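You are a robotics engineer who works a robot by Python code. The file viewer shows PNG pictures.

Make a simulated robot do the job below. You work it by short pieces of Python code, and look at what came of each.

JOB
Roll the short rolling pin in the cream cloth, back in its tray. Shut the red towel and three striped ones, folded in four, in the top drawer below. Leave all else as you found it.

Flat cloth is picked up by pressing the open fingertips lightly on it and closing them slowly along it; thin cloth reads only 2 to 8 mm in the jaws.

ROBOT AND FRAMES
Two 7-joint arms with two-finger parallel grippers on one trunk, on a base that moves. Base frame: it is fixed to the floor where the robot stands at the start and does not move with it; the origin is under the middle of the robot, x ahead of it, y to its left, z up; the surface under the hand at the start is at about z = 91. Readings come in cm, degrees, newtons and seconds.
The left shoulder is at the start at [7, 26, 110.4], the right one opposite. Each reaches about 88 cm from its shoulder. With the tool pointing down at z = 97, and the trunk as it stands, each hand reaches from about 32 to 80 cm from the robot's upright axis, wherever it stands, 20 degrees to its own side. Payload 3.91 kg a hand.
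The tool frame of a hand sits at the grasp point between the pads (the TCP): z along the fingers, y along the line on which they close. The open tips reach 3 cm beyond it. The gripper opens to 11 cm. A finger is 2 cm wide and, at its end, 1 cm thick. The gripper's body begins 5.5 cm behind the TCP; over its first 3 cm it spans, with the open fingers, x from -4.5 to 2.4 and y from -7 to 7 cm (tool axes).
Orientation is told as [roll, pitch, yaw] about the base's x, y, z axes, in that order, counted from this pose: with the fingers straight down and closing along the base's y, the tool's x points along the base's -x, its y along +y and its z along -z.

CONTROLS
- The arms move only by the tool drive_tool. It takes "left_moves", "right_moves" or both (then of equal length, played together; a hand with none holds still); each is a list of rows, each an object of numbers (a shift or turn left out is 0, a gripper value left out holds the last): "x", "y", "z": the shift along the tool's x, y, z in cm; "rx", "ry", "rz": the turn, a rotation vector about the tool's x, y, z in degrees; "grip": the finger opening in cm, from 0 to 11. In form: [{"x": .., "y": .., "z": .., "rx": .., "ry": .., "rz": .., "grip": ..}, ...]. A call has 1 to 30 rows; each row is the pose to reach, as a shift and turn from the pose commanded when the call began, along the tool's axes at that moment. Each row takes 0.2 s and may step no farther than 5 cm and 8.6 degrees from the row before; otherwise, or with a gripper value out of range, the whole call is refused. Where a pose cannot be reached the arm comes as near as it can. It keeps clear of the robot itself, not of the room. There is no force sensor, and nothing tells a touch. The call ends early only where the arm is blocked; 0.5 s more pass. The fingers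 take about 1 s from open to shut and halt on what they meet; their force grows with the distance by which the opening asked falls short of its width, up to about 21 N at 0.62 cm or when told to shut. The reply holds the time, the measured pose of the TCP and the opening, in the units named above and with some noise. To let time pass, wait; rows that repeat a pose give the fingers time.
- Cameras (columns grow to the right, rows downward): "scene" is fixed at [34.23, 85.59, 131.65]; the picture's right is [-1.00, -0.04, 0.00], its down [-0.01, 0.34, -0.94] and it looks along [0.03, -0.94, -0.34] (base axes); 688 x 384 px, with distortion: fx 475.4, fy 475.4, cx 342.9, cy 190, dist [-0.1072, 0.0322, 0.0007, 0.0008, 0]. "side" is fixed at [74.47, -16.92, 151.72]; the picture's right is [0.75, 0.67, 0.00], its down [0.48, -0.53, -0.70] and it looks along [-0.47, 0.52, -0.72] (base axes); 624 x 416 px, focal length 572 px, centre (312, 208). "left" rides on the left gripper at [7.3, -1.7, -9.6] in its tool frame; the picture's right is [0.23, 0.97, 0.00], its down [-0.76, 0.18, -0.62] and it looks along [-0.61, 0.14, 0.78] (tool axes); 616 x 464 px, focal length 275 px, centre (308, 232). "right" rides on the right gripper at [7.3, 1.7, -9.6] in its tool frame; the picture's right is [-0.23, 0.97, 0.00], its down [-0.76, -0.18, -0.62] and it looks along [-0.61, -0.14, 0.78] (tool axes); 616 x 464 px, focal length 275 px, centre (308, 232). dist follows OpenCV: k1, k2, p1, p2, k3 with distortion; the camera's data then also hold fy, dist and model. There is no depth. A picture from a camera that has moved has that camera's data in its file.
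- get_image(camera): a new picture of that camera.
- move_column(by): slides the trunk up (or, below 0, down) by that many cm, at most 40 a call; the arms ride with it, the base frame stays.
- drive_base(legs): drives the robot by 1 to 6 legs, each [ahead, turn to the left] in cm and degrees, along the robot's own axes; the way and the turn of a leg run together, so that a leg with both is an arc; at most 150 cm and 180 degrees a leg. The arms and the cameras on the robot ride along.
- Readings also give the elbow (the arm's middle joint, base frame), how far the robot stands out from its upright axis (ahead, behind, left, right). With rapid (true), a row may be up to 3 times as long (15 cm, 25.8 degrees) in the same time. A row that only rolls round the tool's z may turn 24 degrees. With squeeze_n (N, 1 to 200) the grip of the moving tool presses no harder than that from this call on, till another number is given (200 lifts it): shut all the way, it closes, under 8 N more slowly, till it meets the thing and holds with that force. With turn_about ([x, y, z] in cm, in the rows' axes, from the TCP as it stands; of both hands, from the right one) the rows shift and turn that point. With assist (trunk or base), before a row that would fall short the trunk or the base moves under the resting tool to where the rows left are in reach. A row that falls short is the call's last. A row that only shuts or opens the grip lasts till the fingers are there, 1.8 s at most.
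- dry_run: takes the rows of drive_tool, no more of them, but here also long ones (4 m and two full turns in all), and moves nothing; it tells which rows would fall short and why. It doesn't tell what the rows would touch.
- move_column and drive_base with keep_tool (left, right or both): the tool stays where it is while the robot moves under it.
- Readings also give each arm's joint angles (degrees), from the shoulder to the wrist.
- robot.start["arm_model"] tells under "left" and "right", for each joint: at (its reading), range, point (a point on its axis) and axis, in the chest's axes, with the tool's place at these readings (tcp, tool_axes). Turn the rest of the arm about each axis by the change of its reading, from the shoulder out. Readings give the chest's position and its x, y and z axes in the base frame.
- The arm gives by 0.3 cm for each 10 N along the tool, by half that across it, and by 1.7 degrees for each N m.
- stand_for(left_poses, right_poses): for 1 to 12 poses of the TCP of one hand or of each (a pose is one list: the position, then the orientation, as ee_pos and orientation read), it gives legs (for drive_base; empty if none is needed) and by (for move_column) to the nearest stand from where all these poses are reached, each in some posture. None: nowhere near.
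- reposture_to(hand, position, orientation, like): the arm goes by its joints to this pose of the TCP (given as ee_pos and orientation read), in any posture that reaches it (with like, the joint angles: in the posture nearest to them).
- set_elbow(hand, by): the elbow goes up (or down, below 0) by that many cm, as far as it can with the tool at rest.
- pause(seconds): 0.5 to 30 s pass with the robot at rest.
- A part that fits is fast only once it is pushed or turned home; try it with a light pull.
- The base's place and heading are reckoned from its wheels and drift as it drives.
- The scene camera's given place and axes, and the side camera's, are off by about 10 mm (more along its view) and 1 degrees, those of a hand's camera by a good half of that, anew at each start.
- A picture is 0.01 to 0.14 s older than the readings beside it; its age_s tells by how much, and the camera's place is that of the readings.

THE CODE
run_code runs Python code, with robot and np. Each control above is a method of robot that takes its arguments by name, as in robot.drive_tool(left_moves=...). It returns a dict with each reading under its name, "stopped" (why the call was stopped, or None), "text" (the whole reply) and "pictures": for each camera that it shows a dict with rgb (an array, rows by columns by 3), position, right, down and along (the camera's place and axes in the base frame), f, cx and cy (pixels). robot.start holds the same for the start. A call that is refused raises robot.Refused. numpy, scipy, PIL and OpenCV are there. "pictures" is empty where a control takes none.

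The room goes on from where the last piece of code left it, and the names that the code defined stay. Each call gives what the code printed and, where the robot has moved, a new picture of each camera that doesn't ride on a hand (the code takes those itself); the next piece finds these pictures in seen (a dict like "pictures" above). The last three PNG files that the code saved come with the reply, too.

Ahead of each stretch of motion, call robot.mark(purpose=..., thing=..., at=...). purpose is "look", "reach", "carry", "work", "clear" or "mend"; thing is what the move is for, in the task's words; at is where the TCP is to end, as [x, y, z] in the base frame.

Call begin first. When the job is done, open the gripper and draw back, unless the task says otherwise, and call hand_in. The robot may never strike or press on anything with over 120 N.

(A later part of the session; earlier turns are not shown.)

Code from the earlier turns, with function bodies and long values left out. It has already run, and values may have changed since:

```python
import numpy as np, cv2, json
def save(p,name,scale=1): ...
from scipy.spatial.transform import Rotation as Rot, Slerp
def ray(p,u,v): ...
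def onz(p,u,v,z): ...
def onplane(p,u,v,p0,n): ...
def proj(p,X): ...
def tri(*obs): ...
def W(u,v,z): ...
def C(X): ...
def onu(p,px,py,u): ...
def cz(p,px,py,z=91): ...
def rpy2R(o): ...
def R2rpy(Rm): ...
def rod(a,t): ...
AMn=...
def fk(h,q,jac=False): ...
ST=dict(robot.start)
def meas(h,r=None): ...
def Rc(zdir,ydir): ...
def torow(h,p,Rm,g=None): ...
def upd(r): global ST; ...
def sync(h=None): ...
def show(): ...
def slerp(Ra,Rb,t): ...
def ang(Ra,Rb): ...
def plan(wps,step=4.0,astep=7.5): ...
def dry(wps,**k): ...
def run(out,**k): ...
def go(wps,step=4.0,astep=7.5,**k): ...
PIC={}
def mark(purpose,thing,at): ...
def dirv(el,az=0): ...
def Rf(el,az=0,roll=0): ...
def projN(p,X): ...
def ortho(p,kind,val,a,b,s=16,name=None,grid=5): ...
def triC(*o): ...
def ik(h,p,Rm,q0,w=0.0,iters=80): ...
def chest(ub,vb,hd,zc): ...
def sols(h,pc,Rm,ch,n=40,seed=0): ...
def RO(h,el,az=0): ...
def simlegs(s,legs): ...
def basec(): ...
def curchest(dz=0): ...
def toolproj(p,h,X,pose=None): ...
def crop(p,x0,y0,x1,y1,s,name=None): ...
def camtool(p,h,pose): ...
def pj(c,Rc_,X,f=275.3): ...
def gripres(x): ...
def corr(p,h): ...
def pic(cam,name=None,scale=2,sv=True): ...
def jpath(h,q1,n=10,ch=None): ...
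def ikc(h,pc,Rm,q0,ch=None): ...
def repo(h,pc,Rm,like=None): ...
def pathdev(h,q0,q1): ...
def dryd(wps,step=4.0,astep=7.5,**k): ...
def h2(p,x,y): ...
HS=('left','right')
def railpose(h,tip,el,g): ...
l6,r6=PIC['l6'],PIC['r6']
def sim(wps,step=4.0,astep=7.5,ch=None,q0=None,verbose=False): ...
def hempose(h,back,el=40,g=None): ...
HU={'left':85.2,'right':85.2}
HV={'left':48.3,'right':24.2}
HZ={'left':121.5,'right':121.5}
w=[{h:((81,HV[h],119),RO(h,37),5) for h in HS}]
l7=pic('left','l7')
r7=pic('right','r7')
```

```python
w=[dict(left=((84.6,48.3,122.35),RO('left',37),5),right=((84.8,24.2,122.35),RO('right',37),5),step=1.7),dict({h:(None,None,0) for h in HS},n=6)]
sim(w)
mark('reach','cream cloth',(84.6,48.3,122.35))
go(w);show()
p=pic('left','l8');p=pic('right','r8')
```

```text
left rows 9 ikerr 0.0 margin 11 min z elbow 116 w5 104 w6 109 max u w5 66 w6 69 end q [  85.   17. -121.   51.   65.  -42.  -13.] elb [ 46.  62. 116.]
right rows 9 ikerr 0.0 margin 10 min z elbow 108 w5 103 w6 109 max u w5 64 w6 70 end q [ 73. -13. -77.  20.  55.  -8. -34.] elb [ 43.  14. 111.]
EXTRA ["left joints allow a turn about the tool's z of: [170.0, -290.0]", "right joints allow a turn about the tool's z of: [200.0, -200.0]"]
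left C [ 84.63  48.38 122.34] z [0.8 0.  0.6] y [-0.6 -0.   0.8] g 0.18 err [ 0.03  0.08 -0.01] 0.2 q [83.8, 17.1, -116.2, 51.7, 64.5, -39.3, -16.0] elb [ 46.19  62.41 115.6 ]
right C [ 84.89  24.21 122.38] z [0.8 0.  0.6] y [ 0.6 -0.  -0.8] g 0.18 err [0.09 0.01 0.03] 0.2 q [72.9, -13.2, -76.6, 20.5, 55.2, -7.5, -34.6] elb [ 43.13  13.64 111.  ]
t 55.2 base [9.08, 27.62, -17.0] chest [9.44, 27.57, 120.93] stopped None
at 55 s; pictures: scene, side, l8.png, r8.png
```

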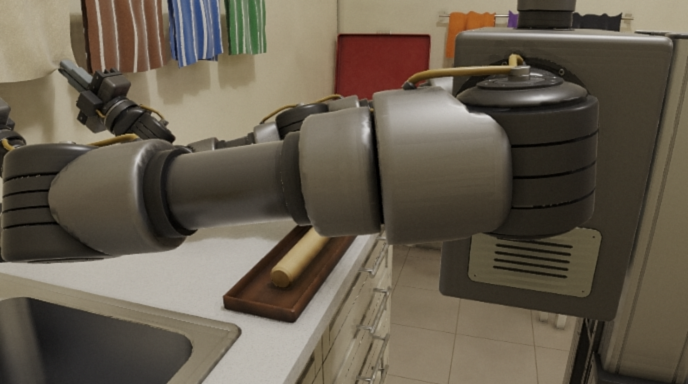

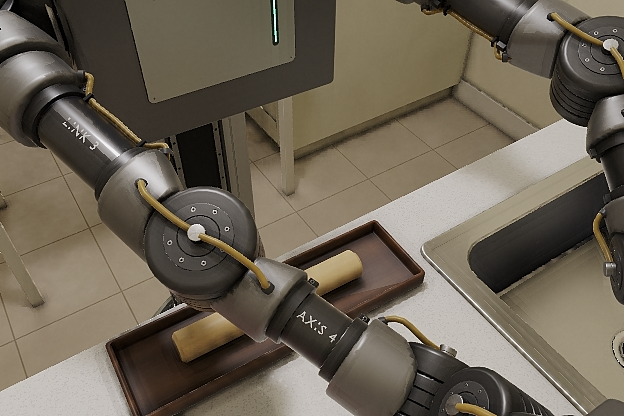

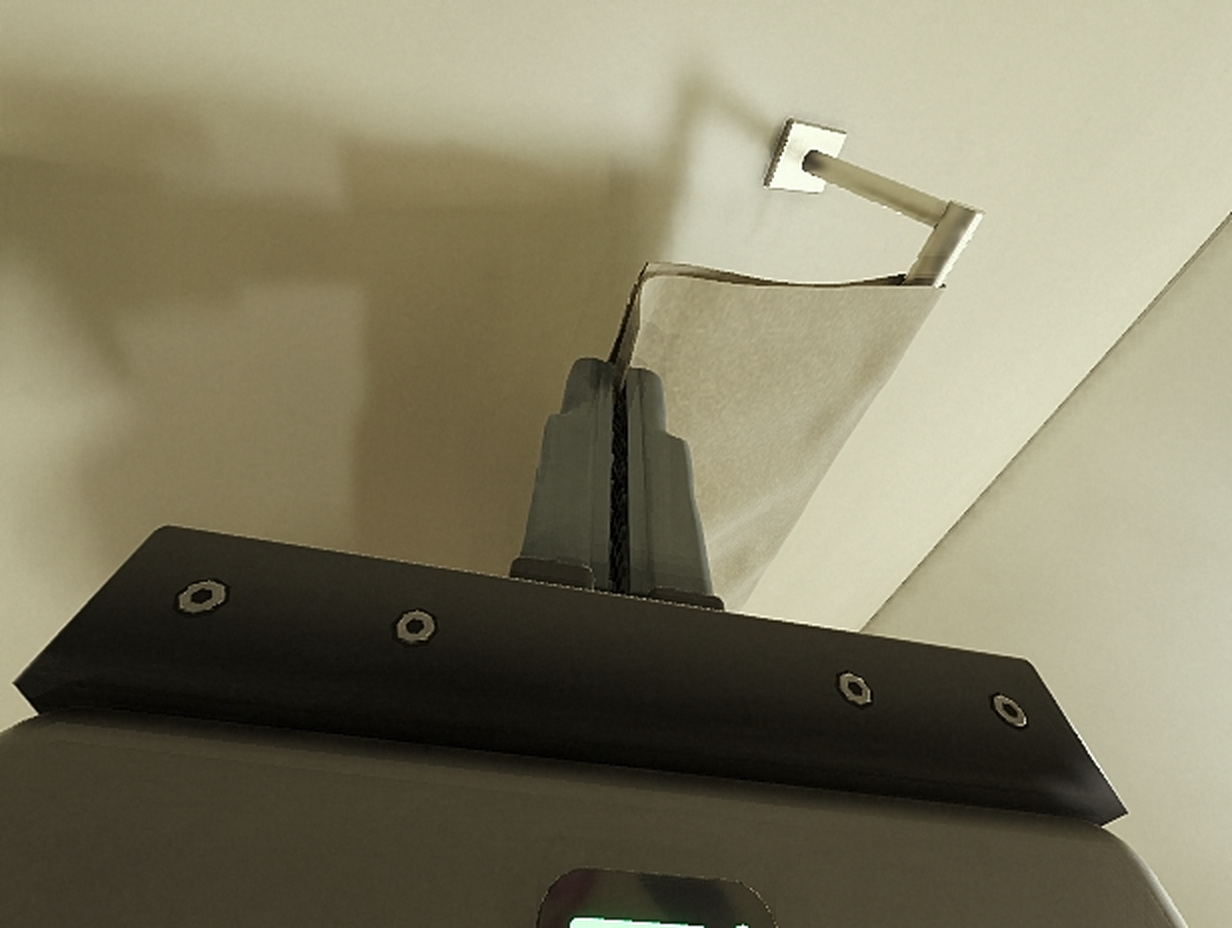

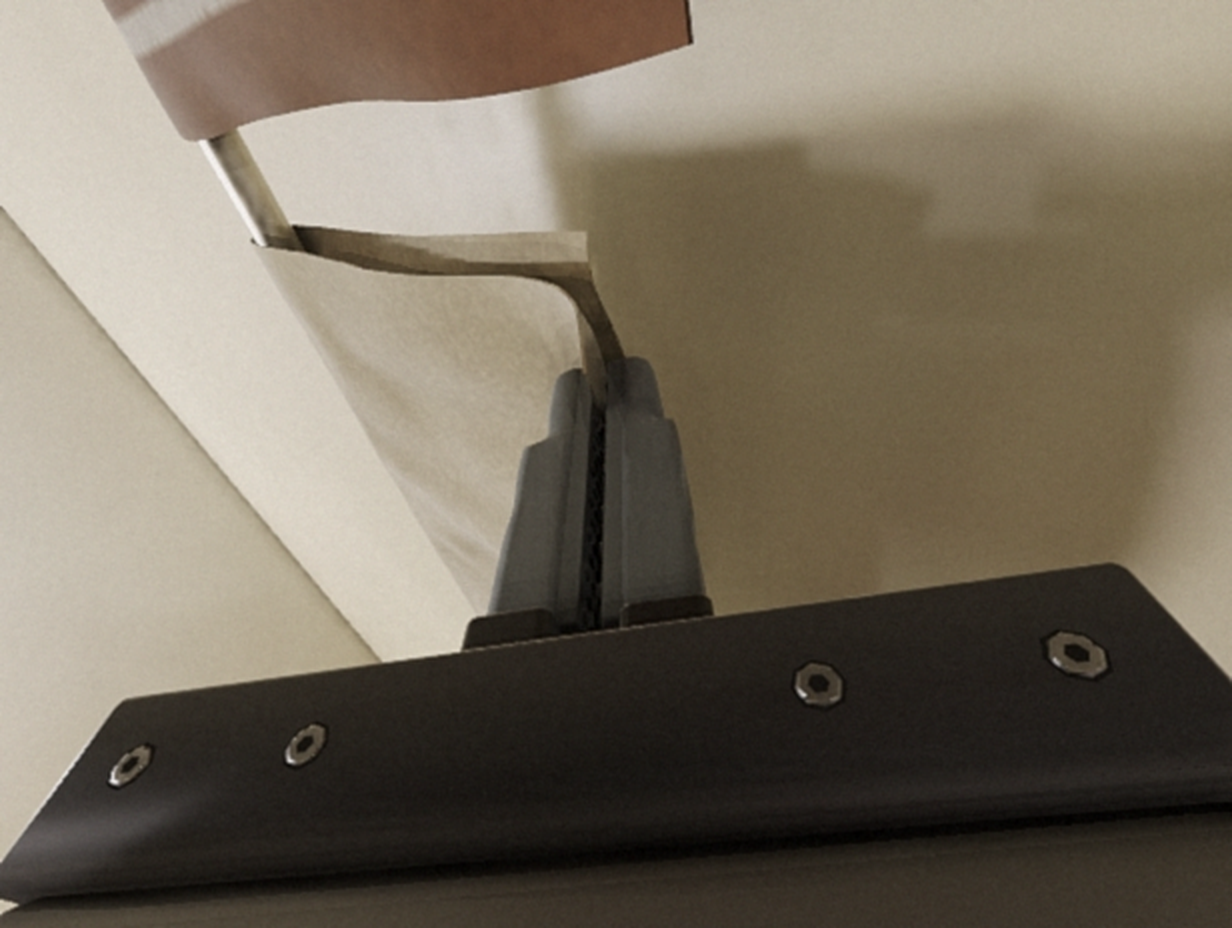

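```python
def tipw(u,vs,z,el,g=None,**k):
    d=dirv(el);return dict({h:(np.array([u,vs[h],z])-3*d,RO(h,el),g) for h in vs},**k)
def vv(c,w): return {'left':c+w/2,'right':c-w/2}
w1=[tipw(80,vv(36.25,24.1),125,25,step=2),tipw(72,vv(36.25,24.1),129,5,step=2.5)]
w2=[tipw(64,vv(35,24.1),135,-20,step=2.5),tipw(60,vv(33,24.1),138,-35,step=2.5)]
w3=[tipw(80,vv(25.5,24.1),127,-35),tipw(52,vv(25.5,24.1),93,-60)]
sim(w1);sim(w1+w2);sim(w1+w2+w3);print(dry(w1+w2+w3))
mark('carry','cream cloth',(69,48.3,129))
go(w1);show()
p=pic('left','l9');p=pic('right','r9')
```

```text
left rows 8 ikerr 0.0 margin 16 min z elbow 117 w5 107 w6 112 max u w5 63 w6 67 end q [ 79.  39. -64. 117.  -4. -76. -16.] elb [ 41.  76. 117.]
right rows 8 ikerr 0.0 margin 2 min z elbow 109 w5 106 w6 112 max u w5 62 w6 67 end q [ 82.   5. -81.  97.  82. -78. -91.] elb [ 46.   1. 116.]
left rows 16 ikerr 13.8 margin 0 min z elbow 104 w5 107 w6 112 max u w5 63 w6 67 end q [  86.   -5.  -11.  112.   -0. -115.  -77.] elb [ 47.  50. 121.]
right rows 16 ikerr 10.5 margin 0 min z elbow 109 w5 106 w6 112 max u w5 62 w6 67 end q [  87.  -13.  -19.  103.    0. -115.  -68.] elb [ 45.  12. 122.]
left rows 34 ikerr 13.8 margin 0 min z elbow 89 w5 106 w6 112 max u w5 63 w6 67 end q [  28.    2.  -36.  127.   -0. -115.  -53.] elb [29. 54. 89.]
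right rows 34 ikerr 10.5 margin 0 min z elbow 87 w5 106 w6 112 max u w5 62 w6 67 end q [  23.    2.  -24.  129.   -0. -115.  -66.] elb [26.  2. 87.]
left hand would fall short: row 13, 14, 15, 16, 17, 18 (row 13: joint 6 at its end (1 is at the shoulder); short by 1.6 cm and 4.0 degrees; another posture of the arm reaches the last pose; with assist the robot looks for a place from which the rows are in reach)
right hand would fall short: row 13, 14, 15, 16, 17, 18 (row 13: joint 6 at its end (1 is at the shoulder); short by 0.7 cm and 2.0 degrees; another posture of the arm reaches the last pose; with assist the robot looks for a place from which the rows are in reach)
EXTRA ["left joints allow a turn about the tool's z of: [270.0, -250.0]", "right joints allow a turn about the tool's z of: [170.0, -290.0]"]
left C [ 68.97  48.34 128.71] z [1.   0.   0.09] y [-0.09  0.    1.  ] g 0.18 err [-0.04  0.04 -0.03] 0.1 q [81.1, 39.9, -65.7, 117.0, -6.9, -76.4, -11.8] elb [ 40.49  76.29 117.5 ]
right C [ 69.11  24.2  128.78] z [1.   0.   0.09] y [ 0.09  0.   -1.  ] g 0.18 err [0.1  0.   0.04] 0.2 q [83.4, 6.6, -83.3, 97.5, 79.7, -79.0, -86.3] elb [ 45.76   0.68 117.  ]
t 57.9 base [9.08, 27.62, -17.0] chest [9.41, 27.55, 120.96] stopped None
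at 58 s; pictures: scene, side, l9.png, r9.png
```

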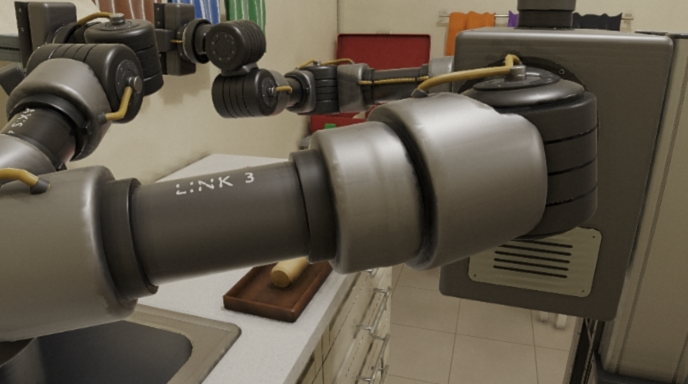

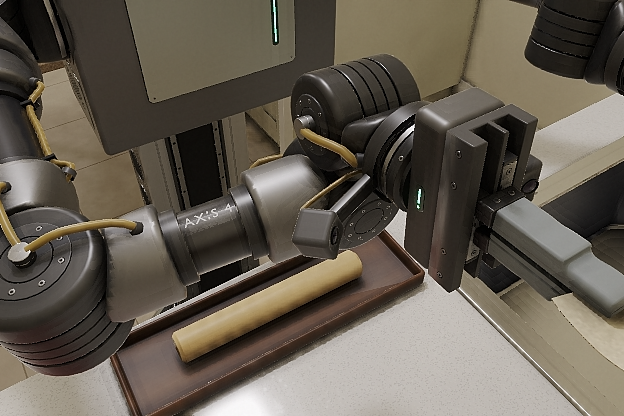

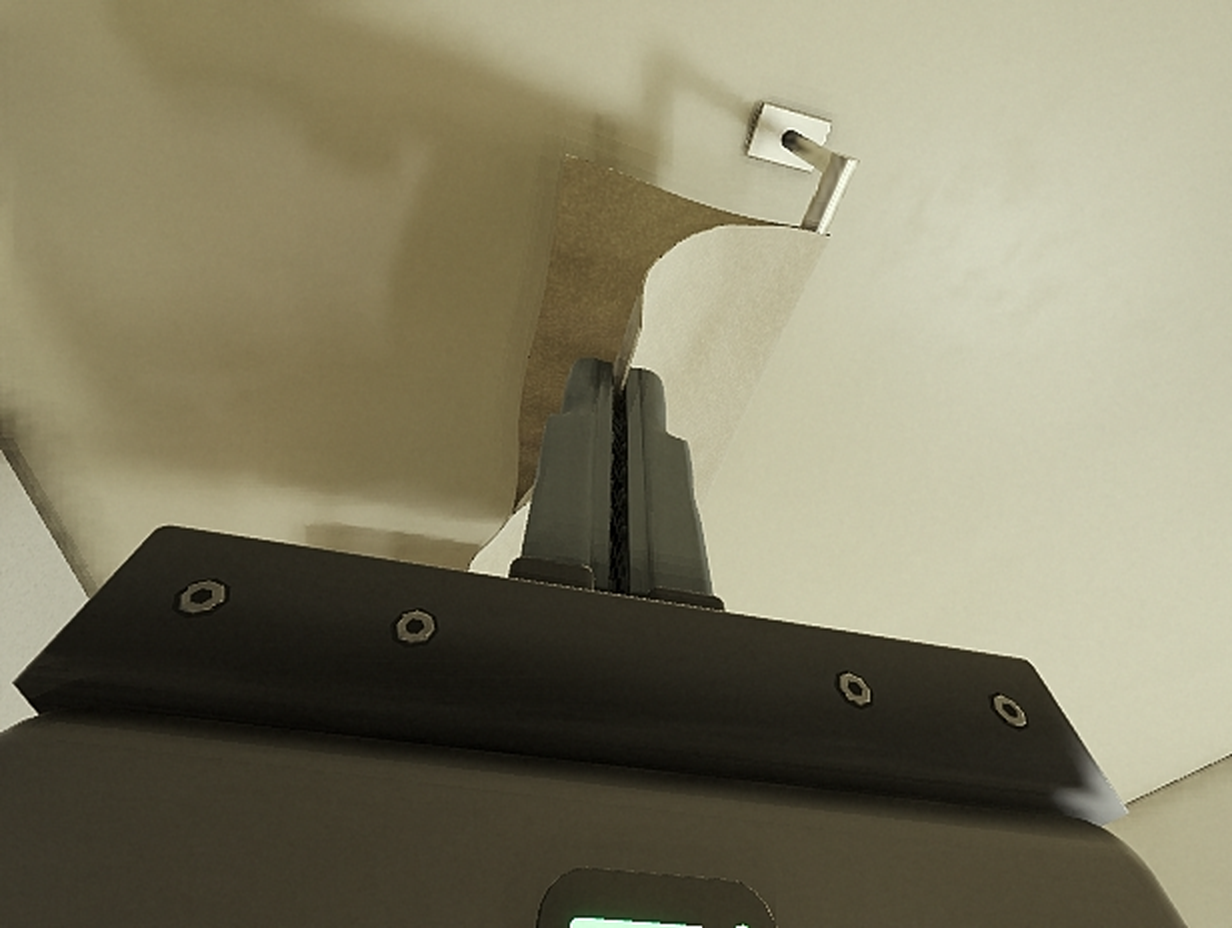

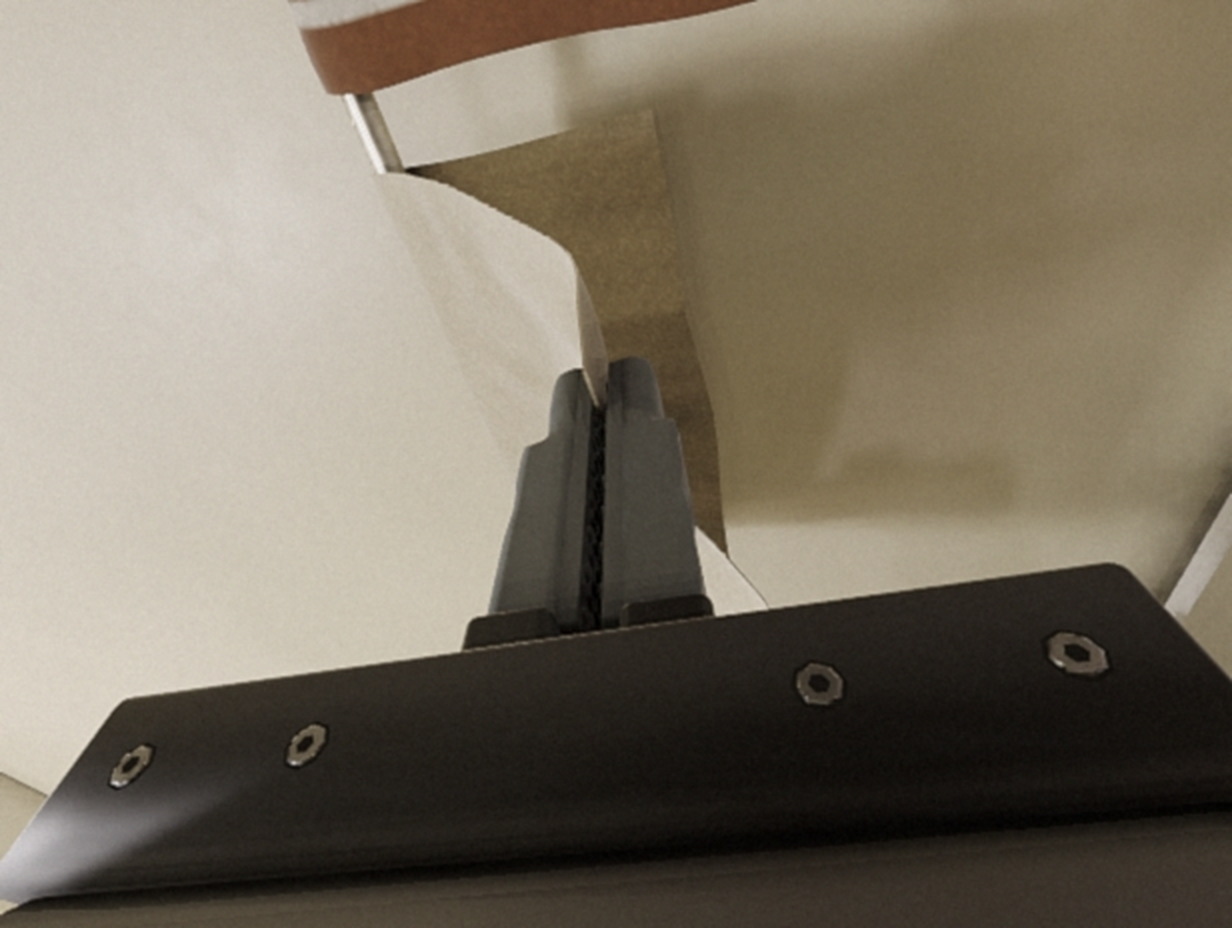

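```python
def selfmotion(h,q0=None,ch=None,pose=None,n=60,pr=4):
    o,Rb=ch or curchest();q=np.array(ST[h+'_joint angles'] if q0 is None else q0,float);m=AMn[h]
    if pose is not None: q,e=ikc(h,pose[0],pose[1],q,ch)
    p,Rm,pts=fk(h,q);last=None
    for i in range(n):
        _,_,pts,J=fk(h,q,True);nv=np.linalg.svd(J)[2][-1]
        if last is None:
            if fk(h,q+nv)[2][3][2]<pts[3][2]: nv=-nv
        elif nv@last<0: nv=-nv
        last=nv
        if i%pr==0: print('   ',q.round(),C(o+Rb@pts[3]).round())
        q2=q+nv*6
        if np.any(q2<m['rg'][:,0]) or np.any(q2>m['rg'][:,1]): print('   limit',q.round(),C(o+Rb@pts[3]).round());break
        q,e=ik(h,p,Rm,q2)
    return q
for h in HS: print(h);selfmotion(h)
for h in HS:
    print(h,'out');selfmotion(h,pose=((77,vv(34,24.1)[h],129),RO(h,-10)))
```

```text
left
    [ 81.  40. -66. 117.  -7. -76. -12.] [ 41.  76. 117.]
    [ 88.  41. -71. 117. -21. -76.   6.] [ 40.  77. 121.]
    [ 96.  41. -79. 116. -32. -75.  23.] [ 40.  77. 125.]
    [106.  40. -90. 116. -41. -74.  40.] [ 40.  76. 129.]
    [ 116.   37. -103.  116.  -47.  -72.   56.] [ 39.  74. 134.]
    [ 126.   31. -118.  116.  -48.  -70.   70.] [ 38.  72. 140.]
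    [ 135.   23. -133.  116.  -46.  -67.   84.] [ 36.  67. 145.]
   limit [ 141.   15. -144.  116.  -43.  -65.   94.] [ 35.  63. 148.]
right
    [ 83.   7. -83.  98.  80. -79. -86.] [ 46.   1. 117.]
    [ 89.  10. -91.  99.  69. -83. -68.] [ 46.  -2. 120.]
    [ 91.  13. -92. 101.  53. -84. -51.] [ 46.  -4. 122.]
    [ 92.  15. -90. 103.  36. -85. -35.] [ 45.  -5. 123.]
    [ 93.  17. -87. 104.  17. -85. -20.] [ 45.  -6. 123.]
    [ 93.  17. -83. 104.  -1. -85.  -5.] [ 45.  -6. 123.]
    [ 94.  17. -80. 104. -20. -85.  10.] [ 45.  -6. 124.]
    [ 94.  15. -77. 103. -38. -85.  25.] [ 45.  -5. 125.]
    [ 96.  13. -75. 101. -55. -84.  41.] [ 45.  -4. 126.]
    [100.  11. -77.  99. -71. -83.  59.] [ 45.  -2. 128.]
    [106.   9. -86.  97. -80. -78.  77.] [ 44.  -1. 132.]
    [ 115.    6. -100.   97.  -81.  -71.   91.] [ 43.   1. 137.]
    [ 125.    0. -115.   98.  -75.  -63.  103.] [ 40.   5. 142.]
    [ 134.   -7. -130.   99.  -68.  -56.  113.] [ 37.   9. 145.]
    [ 141.  -16. -144.  101.  -59.  -49.  124.] [ 33.  15. 147.]
   limit [ 141.  -16. -144.  101.  -59.  -49.  124.] [ 33.  15. 147.]
left out
    [ 72.  17. -28.  94. -41. -75. -19.] [ 45.  64. 112.]
    [ 78.  21. -36.  92. -52. -72.  -1.] [ 45.  66. 116.]
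    [ 86.  25. -49.  91. -57. -66.  15.] [ 45.  68. 120.]
    [ 95.  28. -65.  91. -58. -60.  29.] [ 44.  70. 125.]
    [105.  29. -82.  92. -55. -54.  41.] [ 43.  70. 130.]
    [116.  28. -99.  92. -51. -48.  51.] [ 41.  69. 136.]
    [ 125.   24. -116.   93.  -45.  -43.   62.] [ 40.  67. 140.]
    [ 134.   18. -133.   94.  -37.  -38.   72.] [ 38.  64. 145.]
   limit [ 139.   12. -145.   94.  -31.  -35.   80.] [ 36.  60. 147.]
right out
    [ 70.  -4. -40.  84.  33. -75. -83.] [ 44.   6. 111.]
    [ 72.   1. -43.  85.  18. -77. -65.] [ 45.   4. 111.]
    [ 74.   4. -44.  86.   2. -78. -48.] [ 45.   2. 113.]
    [ 77.   6. -45.  85. -14. -77. -31.] [ 45.   0. 115.]
    [ 81.   8. -48.  84. -30. -76. -13.] [ 46.  -1. 117.]
    [ 86.  10. -53.  82. -43. -73.   5.] [ 46.  -2. 120.]
    [ 93.  11. -63.  81. -52. -68.  22.] [ 45.  -3. 125.]
    [102.  12. -76.  80. -56. -60.  38.] [ 45.  -3. 129.]
    [111.  11. -91.  80. -56. -52.  52.] [ 43.  -2. 134.]
    [ 120.    8. -107.   81.  -53.  -44.   64.] [ 41.  -0. 139.]
    [ 128.    3. -123.   82.  -47.  -37.   76.] [ 39.   3. 143.]
    [ 135.   -4. -139.   83.  -40.  -30.   88.] [ 37.   7. 146.]
   limit [ 138.   -8. -146.   84.  -35.  -27.   94.] [ 35.   9. 147.]
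at 58 s; pictures: none, as the robot has not moved
```

```python
mark('carry','cream cloth',(69,48.3,129))
r=upd(robot.set_elbow(hand='left',by=20));print(r['stopped'])
r=upd(robot.set_elbow(hand='right',by=23));print(r['stopped']);show()
w2=[tipw(64,vv(35.5,24.1),134,-20,step=2.5),tipw(57,vv(34,24.1),134,-45,step=2.5)]
w3=[tipw(80,vv(25.5,24.1),127,-35),tipw(52,vv(25.5,24.1),93,-60)]
sim(w2);sim(w2+w3);print(dry(w2+w3))
```

```text
None
None
left C [ 69.04  48.28 128.73] z [1.   0.   0.09] y [-0.09  0.    1.  ] g 0.18 err [ 0.03 -0.02 -0.01] 0.1 q [121.0, 34.3, -110.8, 115.8, -47.3, -71.2, 62.9] elb [ 38.58  73.07 137.2 ]
right C [ 69.12  24.16 128.79] z [ 1.   -0.    0.08] y [ 0.08 -0.   -1.  ] g 0.18 err [ 0.11 -0.04  0.05] 0.2 q [92.6, 17.2, -84.0, 104.1, 4.4, -85.4, -10.1] elb [ 44.96  -6.18 123.2 ]
t 63.2 base [9.08, 27.62, -17.0] chest [9.42, 27.53, 121.2] stopped None
left rows 9 ikerr 0.0 margin 0 min z elbow 137 w5 137 w6 130 max u w5 45 w6 48 end q [147.  26. -99. 108. -84.   9.  82.] elb [ 29.  68. 151.]
right rows 9 ikerr 16.9 margin 0 min z elbow 113 w5 127 w6 130 max u w5 48 w6 48 end q [  85.  -17.  -18.  107.    0. -115.  -66.] elb [ 44.  14. 121.]
left rows 27 ikerr 0.0 margin 0 min z elbow 130 w5 120 w6 112 max u w5 56 w6 62 end q [ 106.    7. -115.  125.  -76.  -26.  119.] elb [ 46.  56. 130.]
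right rows 27 ikerr 16.9 margin 0 min z elbow 87 w5 106 w6 112 max u w5 58 w6 62 end q [  23.    2.  -25.  129.   -0. -115.  -66.] elb [26.  2. 87.]
every row is in reach
at 63 s; pictures: scene, side
```

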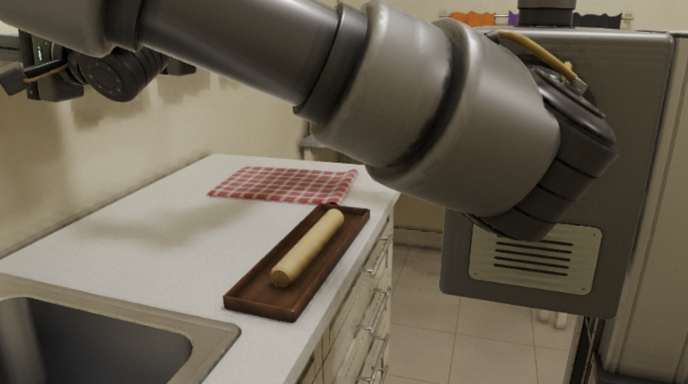

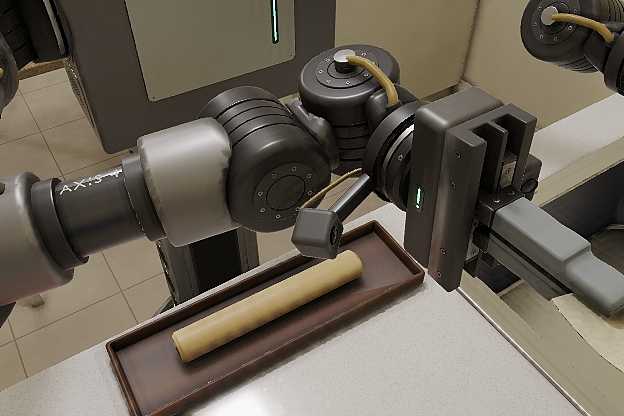

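```python
r=upd(robot.set_elbow(hand='right',by=17));print(r['stopped'],r['text'][-300:]);show()
sim(w2);sim(w2+w3);print(dry(w2+w3))
```

```text
None .2, -85.8, -16.8]
right_elbow: [41.7, -17.8, 124.6]
trunk travel left (down, up): [-73.3, 20.7]
robot x, y, heading: [9.08, 27.62, -17.0]
stands out: [71.0, 28.0, 53.0, 40.0]
chest position: [9.41, 27.53, 122.33]
chest axes: [[0.9574, -0.2887, -0.0001], [0.2887, 0.9574, 0.0001], [0.0, -0.0001, 1.0]]
left C [ 69.02  48.26 128.71] z [1.   0.   0.09] y [-0.09  0.    1.  ] g 0.18 err [ 0.01 -0.04 -0.03] 0.2 q [119.4, 34.7, -111.1, 116.2, -44.4, -72.8, 60.3] elb [ 38.91  73.37 137.5 ]
right C [ 69.08  24.21 128.75] z [ 1.   -0.    0.08] y [ 0.08  0.   -1.  ] g 0.18 err [0.07 0.01 0.01] 0.3 q [93.5, 16.9, -90.0, 104.1, 17.2, -85.8, -16.8] elb [ 44.93  -6.09 124.6 ]
t 66.4 base [9.08, 27.62, -17.0] chest [9.41, 27.53, 122.33] stopped None
left rows 9 ikerr 0.0 margin 0 min z elbow 136 w5 137 w6 130 max u w5 45 w6 48 end q [146.  26. -99. 110. -84.   8.  84.] elb [ 30.  68. 151.]
right rows 9 ikerr 16.8 margin 0 min z elbow 115 w5 126 w6 130 max u w5 48 w6 48 end q [  84.  -17.  -19.  109.    0. -115.  -66.] elb [ 44.  14. 121.]
left rows 27 ikerr 0.0 margin 0 min z elbow 130 w5 120 w6 112 max u w5 56 w6 62 end q [ 104.    7. -116.  124.  -76.  -28.  119.] elb [ 46.  56. 130.]
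right rows 27 ikerr 16.8 margin 0 min z elbow 88 w5 106 w6 112 max u w5 58 w6 62 end q [  22.    3.  -25.  129.   -1. -115.  -66.] elb [25.  2. 88.]
every row is in reach
at 66 s; pictures: scene, side
```

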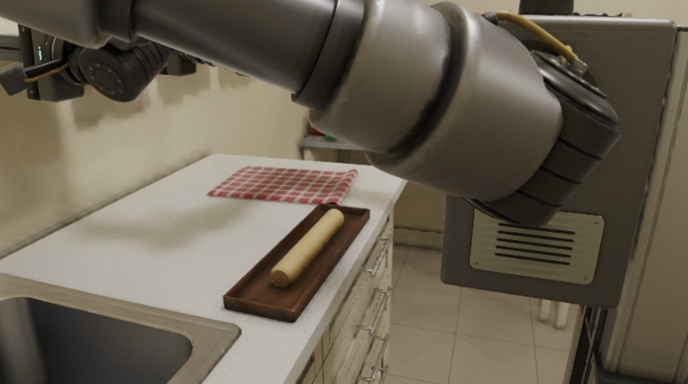

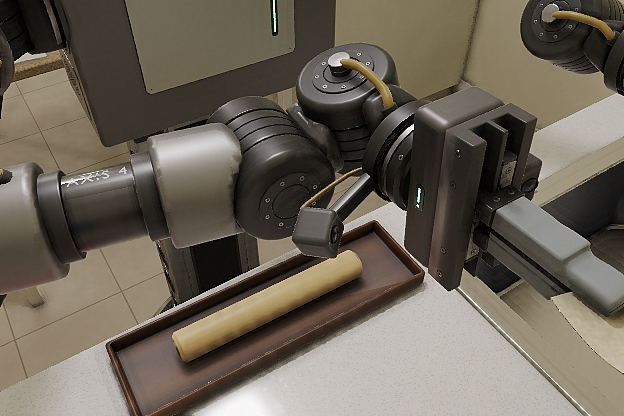

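```python
def tipw(u,vs,z,el,g=None,az=0,**k):
    azs=az if isinstance(az,dict) else {'left':-az,'right':az}
    return dict({h:(np.array([u,vs[h],z])-3*dirv(el,azs[h]),RO(h,el,azs[h]),g) for h in vs},**k)
def RY(h,el,tw):
    "pitch about the counter's long axis, after a turn of tw inward about the closing line"
    return RO(h,el)@Rot.from_euler('y',-tw,degrees=True).as_matrix()
def tipy(u,vs,z,el,tw,g=None,**k):
    o={}
    for h in vs:
        Rm=RY(h,el,tw[h] if isinstance(tw,dict) else tw);o[h]=(np.array([u,vs[h],z])-3*C(Rm[:,2]),Rm,g)
    return dict(o,**k)
print(C(RY('right',0,20)[:,2]),C(RY('left',0,20)[:,2]))
w2=[tipy(68,vv(35.5,24),130,-5,{'left':5,'right':22},step=2.5),tipy(58,vv(33,24),130,-45,{'left':10,'right':22},step=2.5)]
w3=[tipy(80,vv(25.5,24),128,-35,10),tipy(52,vv(25.5,24),93,-60,5)]
sim(w2,verbose=True);sim(w2+w3);print(dry(w2+w3))
```

```text
[0.94 0.34 0.  ] [ 0.94 -0.34  0.  ]
    left [ 68.  48. 129.] [ 118.   36. -105.  118.  -54.  -70.   64.] [ 39.  74. 137.] 0.0
    left [ 67.  48. 129.] [ 119.   36. -102.  119.  -62.  -66.   70.] [ 39.  74. 137.] 0.0
    left [ 66.  48. 130.] [ 120.   36. -100.  121.  -66.  -61.   74.] [ 38.  74. 138.] 0.0
    left [ 65.  48. 130.] [122.  36. -99. 122. -69. -57.  76.] [ 38.  74. 139.] 0.0
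    left [ 64.  47. 131.] [125.  36. -98. 123. -74. -47.  82.] [ 37.  74. 141.] 0.0
    left [ 62.  47. 131.] [128.  35. -96. 123. -77. -36.  84.] [ 36.  74. 142.] 0.0
    left [ 60.  47. 131.] [131.  35. -94. 122. -78. -26.  84.] [ 35.  73. 144.] 0.0
    left [ 59.  46. 131.] [133.  35. -93. 120. -79. -16.  84.] [ 34.  73. 144.] 0.0
    left [ 57.  46. 132.] [134.  34. -91. 118. -80.  -7.  84.] [ 33.  73. 145.] 0.0
    left [ 56.  46. 132.] [136.  34. -90. 115. -81.   2.  83.] [ 33.  73. 146.] 0.0
left rows 10 ikerr 0.0 margin 3 min z elbow 137 w5 135 w6 128 max u w5 46 w6 49 end q [136.  34. -90. 115. -81.   2.  83.] elb [ 33.  73. 146.]
    right [ 68.  24. 129.] [ 84.  19. -75. 108.  12. -81. -26.] [ 45.  -7. 119.] 0.0
    right [ 67.  23. 129.] [ 69.  14. -51. 111.  -1. -78. -37.] [ 44.  -5. 111.] 0.0
    right [ 66.  23. 130.] [ 56.  -2. -22. 113. -23. -78. -50.] [ 41.   4. 104.] 0.0
    right [ 65.  22. 130.] [ 53. -23.  11. 114. -46. -84. -68.] [ 38.  16. 104.] 4.0
    right [ 64.  22. 131.] [ 53. -23.  -5. 117.   2. -94. -97.] [ 38.  17. 104.] 0.2
    right [ 62.  22. 131.] [  57.  -22.   -6.  117.    3. -104.  -93.] [ 39.  17. 106.] 0.0
    right [ 61.  21. 131.] [  61.  -22.   -5.  117.    4. -113.  -90.] [ 41.  16. 108.] 0.0
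    right [ 59.  21. 131.] [  64.  -22.   -3.  117.    2. -115.  -87.] [ 41.  17. 110.] 3.6
    right [ 58.  20. 132.] [  68.  -23.   -1.  117.    2. -115.  -85.] [ 42.  17. 112.] 8.1
    right [ 56.  20. 132.] [  72.  -23.    1.  117.    2. -115.  -83.] [ 43.  17. 114.] 12.9
right rows 10 ikerr 12.9 margin 0 min z elbow 104 w5 124 w6 128 max u w5 49 w6 49 end q [  72.  -23.    1.  117.    2. -115.  -83.] elb [ 43.  17. 114.]
left rows 27 ikerr 0.0 margin 3 min z elbow 127 w5 120 w6 112 max u w5 57 w6 62 end q [  99.   13. -109.  126.  -78.  -32.  113.] elb [ 47.  60. 127.]
right rows 27 ikerr 12.9 margin 0 min z elbow 87 w5 105 w6 112 max u w5 59 w6 62 end q [  18.   -4.  -16.  129.   -3. -115.  -74.] elb [23.  6. 87.]
every row is in reach
at 66 s; pictures: scene, side
```

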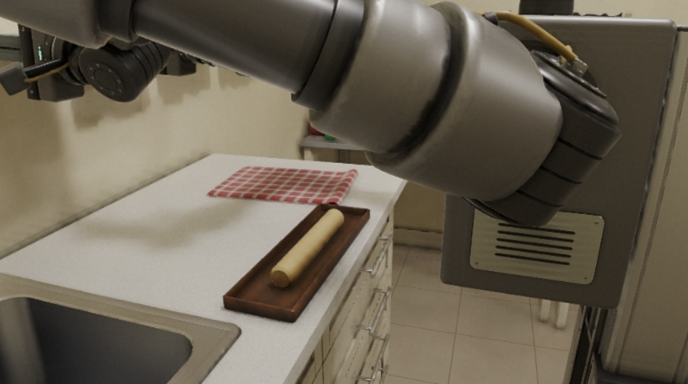

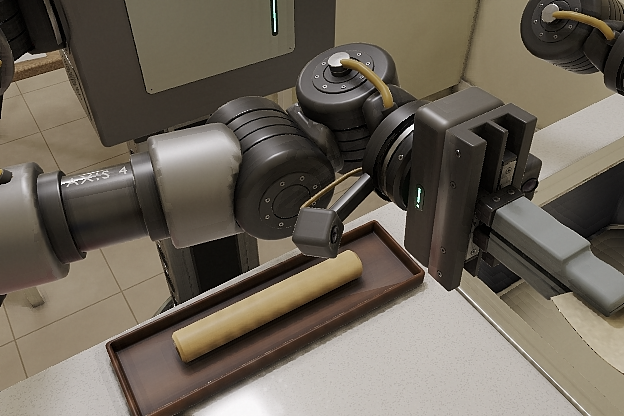

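```python
w2=[tipy(68,vv(35.8,24),130,-8,{'left':5,'right':15},step=2.5),tipy(58,vv(34.5,24),130,-45,{'left':10,'right':15},step=2.5)]
n,t=dryd(w2);print(n,t)
if t.startswith('every'):
    mark('carry','cream cloth',(56,46,132))
    go(w2);show()
    p=pic('left','l10');p=pic('right','r10')
```

```text
8 every row is in reach
EXTRA ["left joints allow a turn about the tool's z of: [260.0, -90.0]", "right joints allow a turn about the tool's z of: [80.0, -270.0]"]
left C [ 55.97  46.97 132.05] z [ 0.7  -0.17 -0.7 ] y [ 0.71 -0.    0.71] g 0.18 err [ 0.06 -0.05 -0.04] 0.4 q [144.3, 34.9, -103.8, 116.6, -70.3, 4.1, 82.3] elb [ 29.52  73.58 148.5 ]
right C [ 56.01  21.82 132.13] z [ 0.68  0.26 -0.69] y [-0.71  0.   -0.7 ] g 0.18 err [0.06 0.09 0.08] 0.4 q [134.8, 20.4, -91.4, 108.0, -72.7, 0.5, 86.8] elb [ 33.87  -8.1  148.  ]
t 71.2 base [9.08, 27.62, -17.0] chest [9.45, 27.53, 122.32] stopped None
at 73 s; pictures: scene, side, l10.png, r10.png
```

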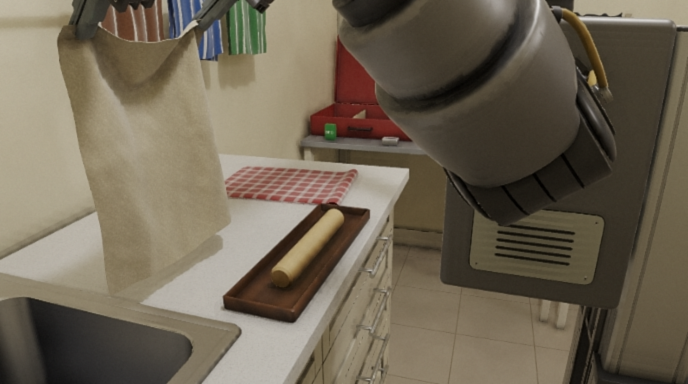

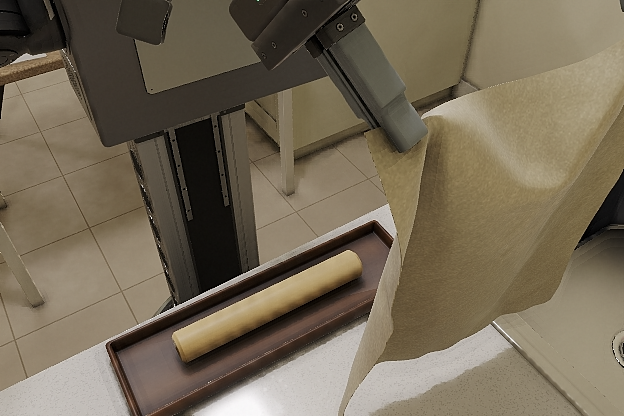

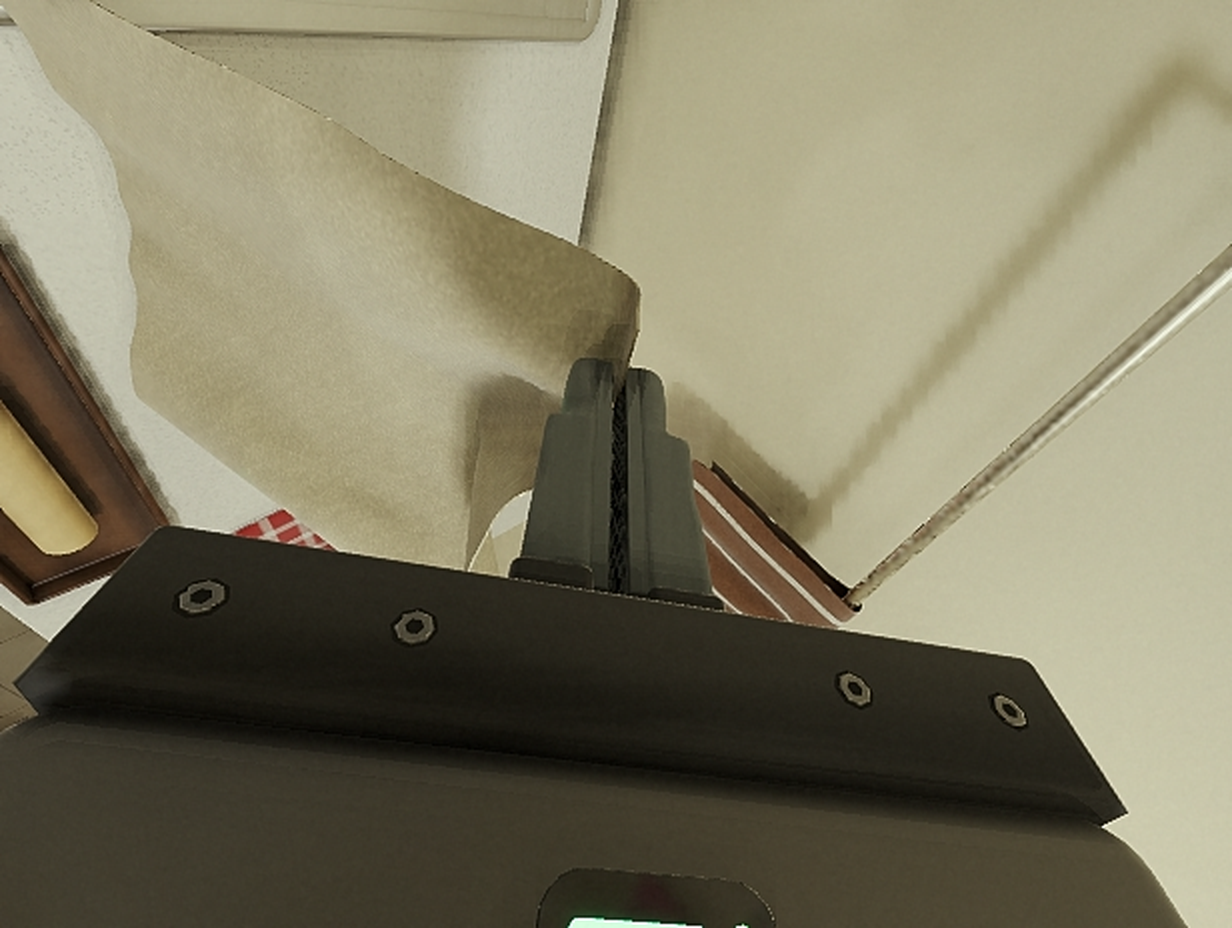

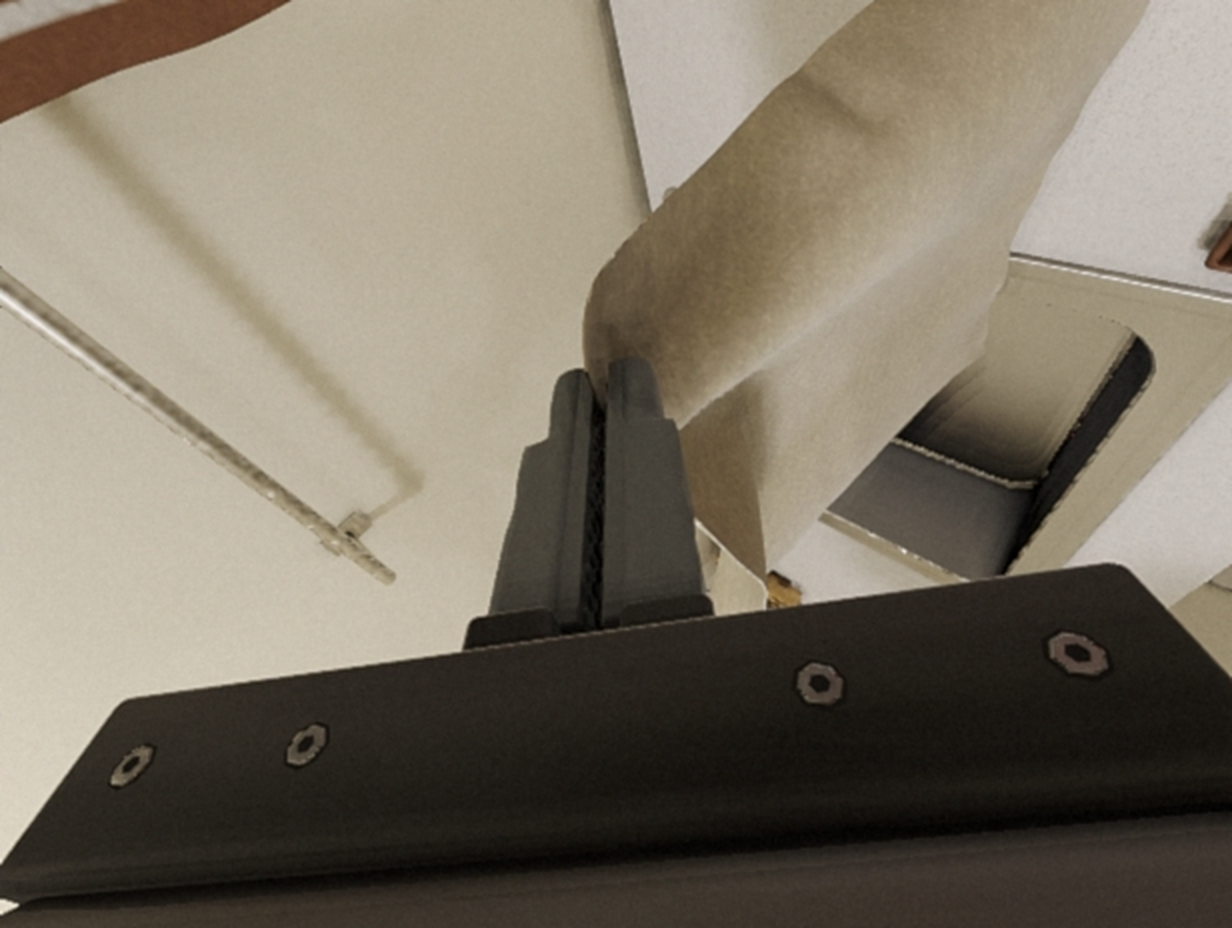

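```python
V1=vv(25.5,24.5)
w3=[tipy(74,vv(27,24.5),129,-35,3,step=3.5),tipy(82.5,V1,126.5,-32,0,step=2.5)]
w4=[tipy(80,V1,122.5,-35,0,step=2),tipy(58,V1,100,-55,0,step=2.5),tipy(50.6,V1,93,-60,0,step=2)]
sim(w3+w4);print(dry(w3+w4))
mark('carry','cream cloth',(49,37.7,95.6))
go(w3)
go(w4);show()
p=pic('left','l11');p=pic('right','r11')
```

```text
left rows 30 ikerr 0.0 margin 10 min z elbow 132 w5 119 w6 112 max u w5 58 w6 64 end q [ 107.    4. -119.  127.  -74.  -28.  124.] elb [ 46.  54. 132.]
right rows 30 ikerr 0.0 margin 8 min z elbow 130 w5 120 w6 112 max u w5 58 w6 64 end q [ 104.   16. -116.  131.  -76.  -32.  113.] elb [ 44.  -6. 130.]
every row is in reach
EXTRA ["left joints allow a turn about the tool's z of: [250.0, -320.0]", "right joints allow a turn about the tool's z of: [330.0, -250.0]"]
EXTRA ["left joints allow a turn about the tool's z of: [290.0, -50.0]", "right joints allow a turn about the tool's z of: [60.0, -280.0]"]
left C [49.06 37.76 95.58] z [ 0.5   0.   -0.87] y [0.87 0.   0.5 ] g 0.18 err [-0.04  0.01 -0.02] 0.1 q [109.3, 2.7, -122.6, 127.3, -69.8, -27.9, 124.1] elb [ 45.7   53.25 133.4 ]
right C [49.05 13.31 95.63] z [ 0.5  -0.   -0.87] y [-0.87  0.   -0.5 ] g 0.18 err [-0.05  0.06  0.03] 0.4 q [107.1, 13.8, -121.1, 130.7, -70.5, -31.4, 113.7] elb [ 44.16  -4.43 131.9 ]
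t 84.4 base [9.08, 27.62, -17.0] chest [9.42, 27.52, 122.43] stopped None
at 84 s; pictures: scene, side, l11.png, r11.png
```

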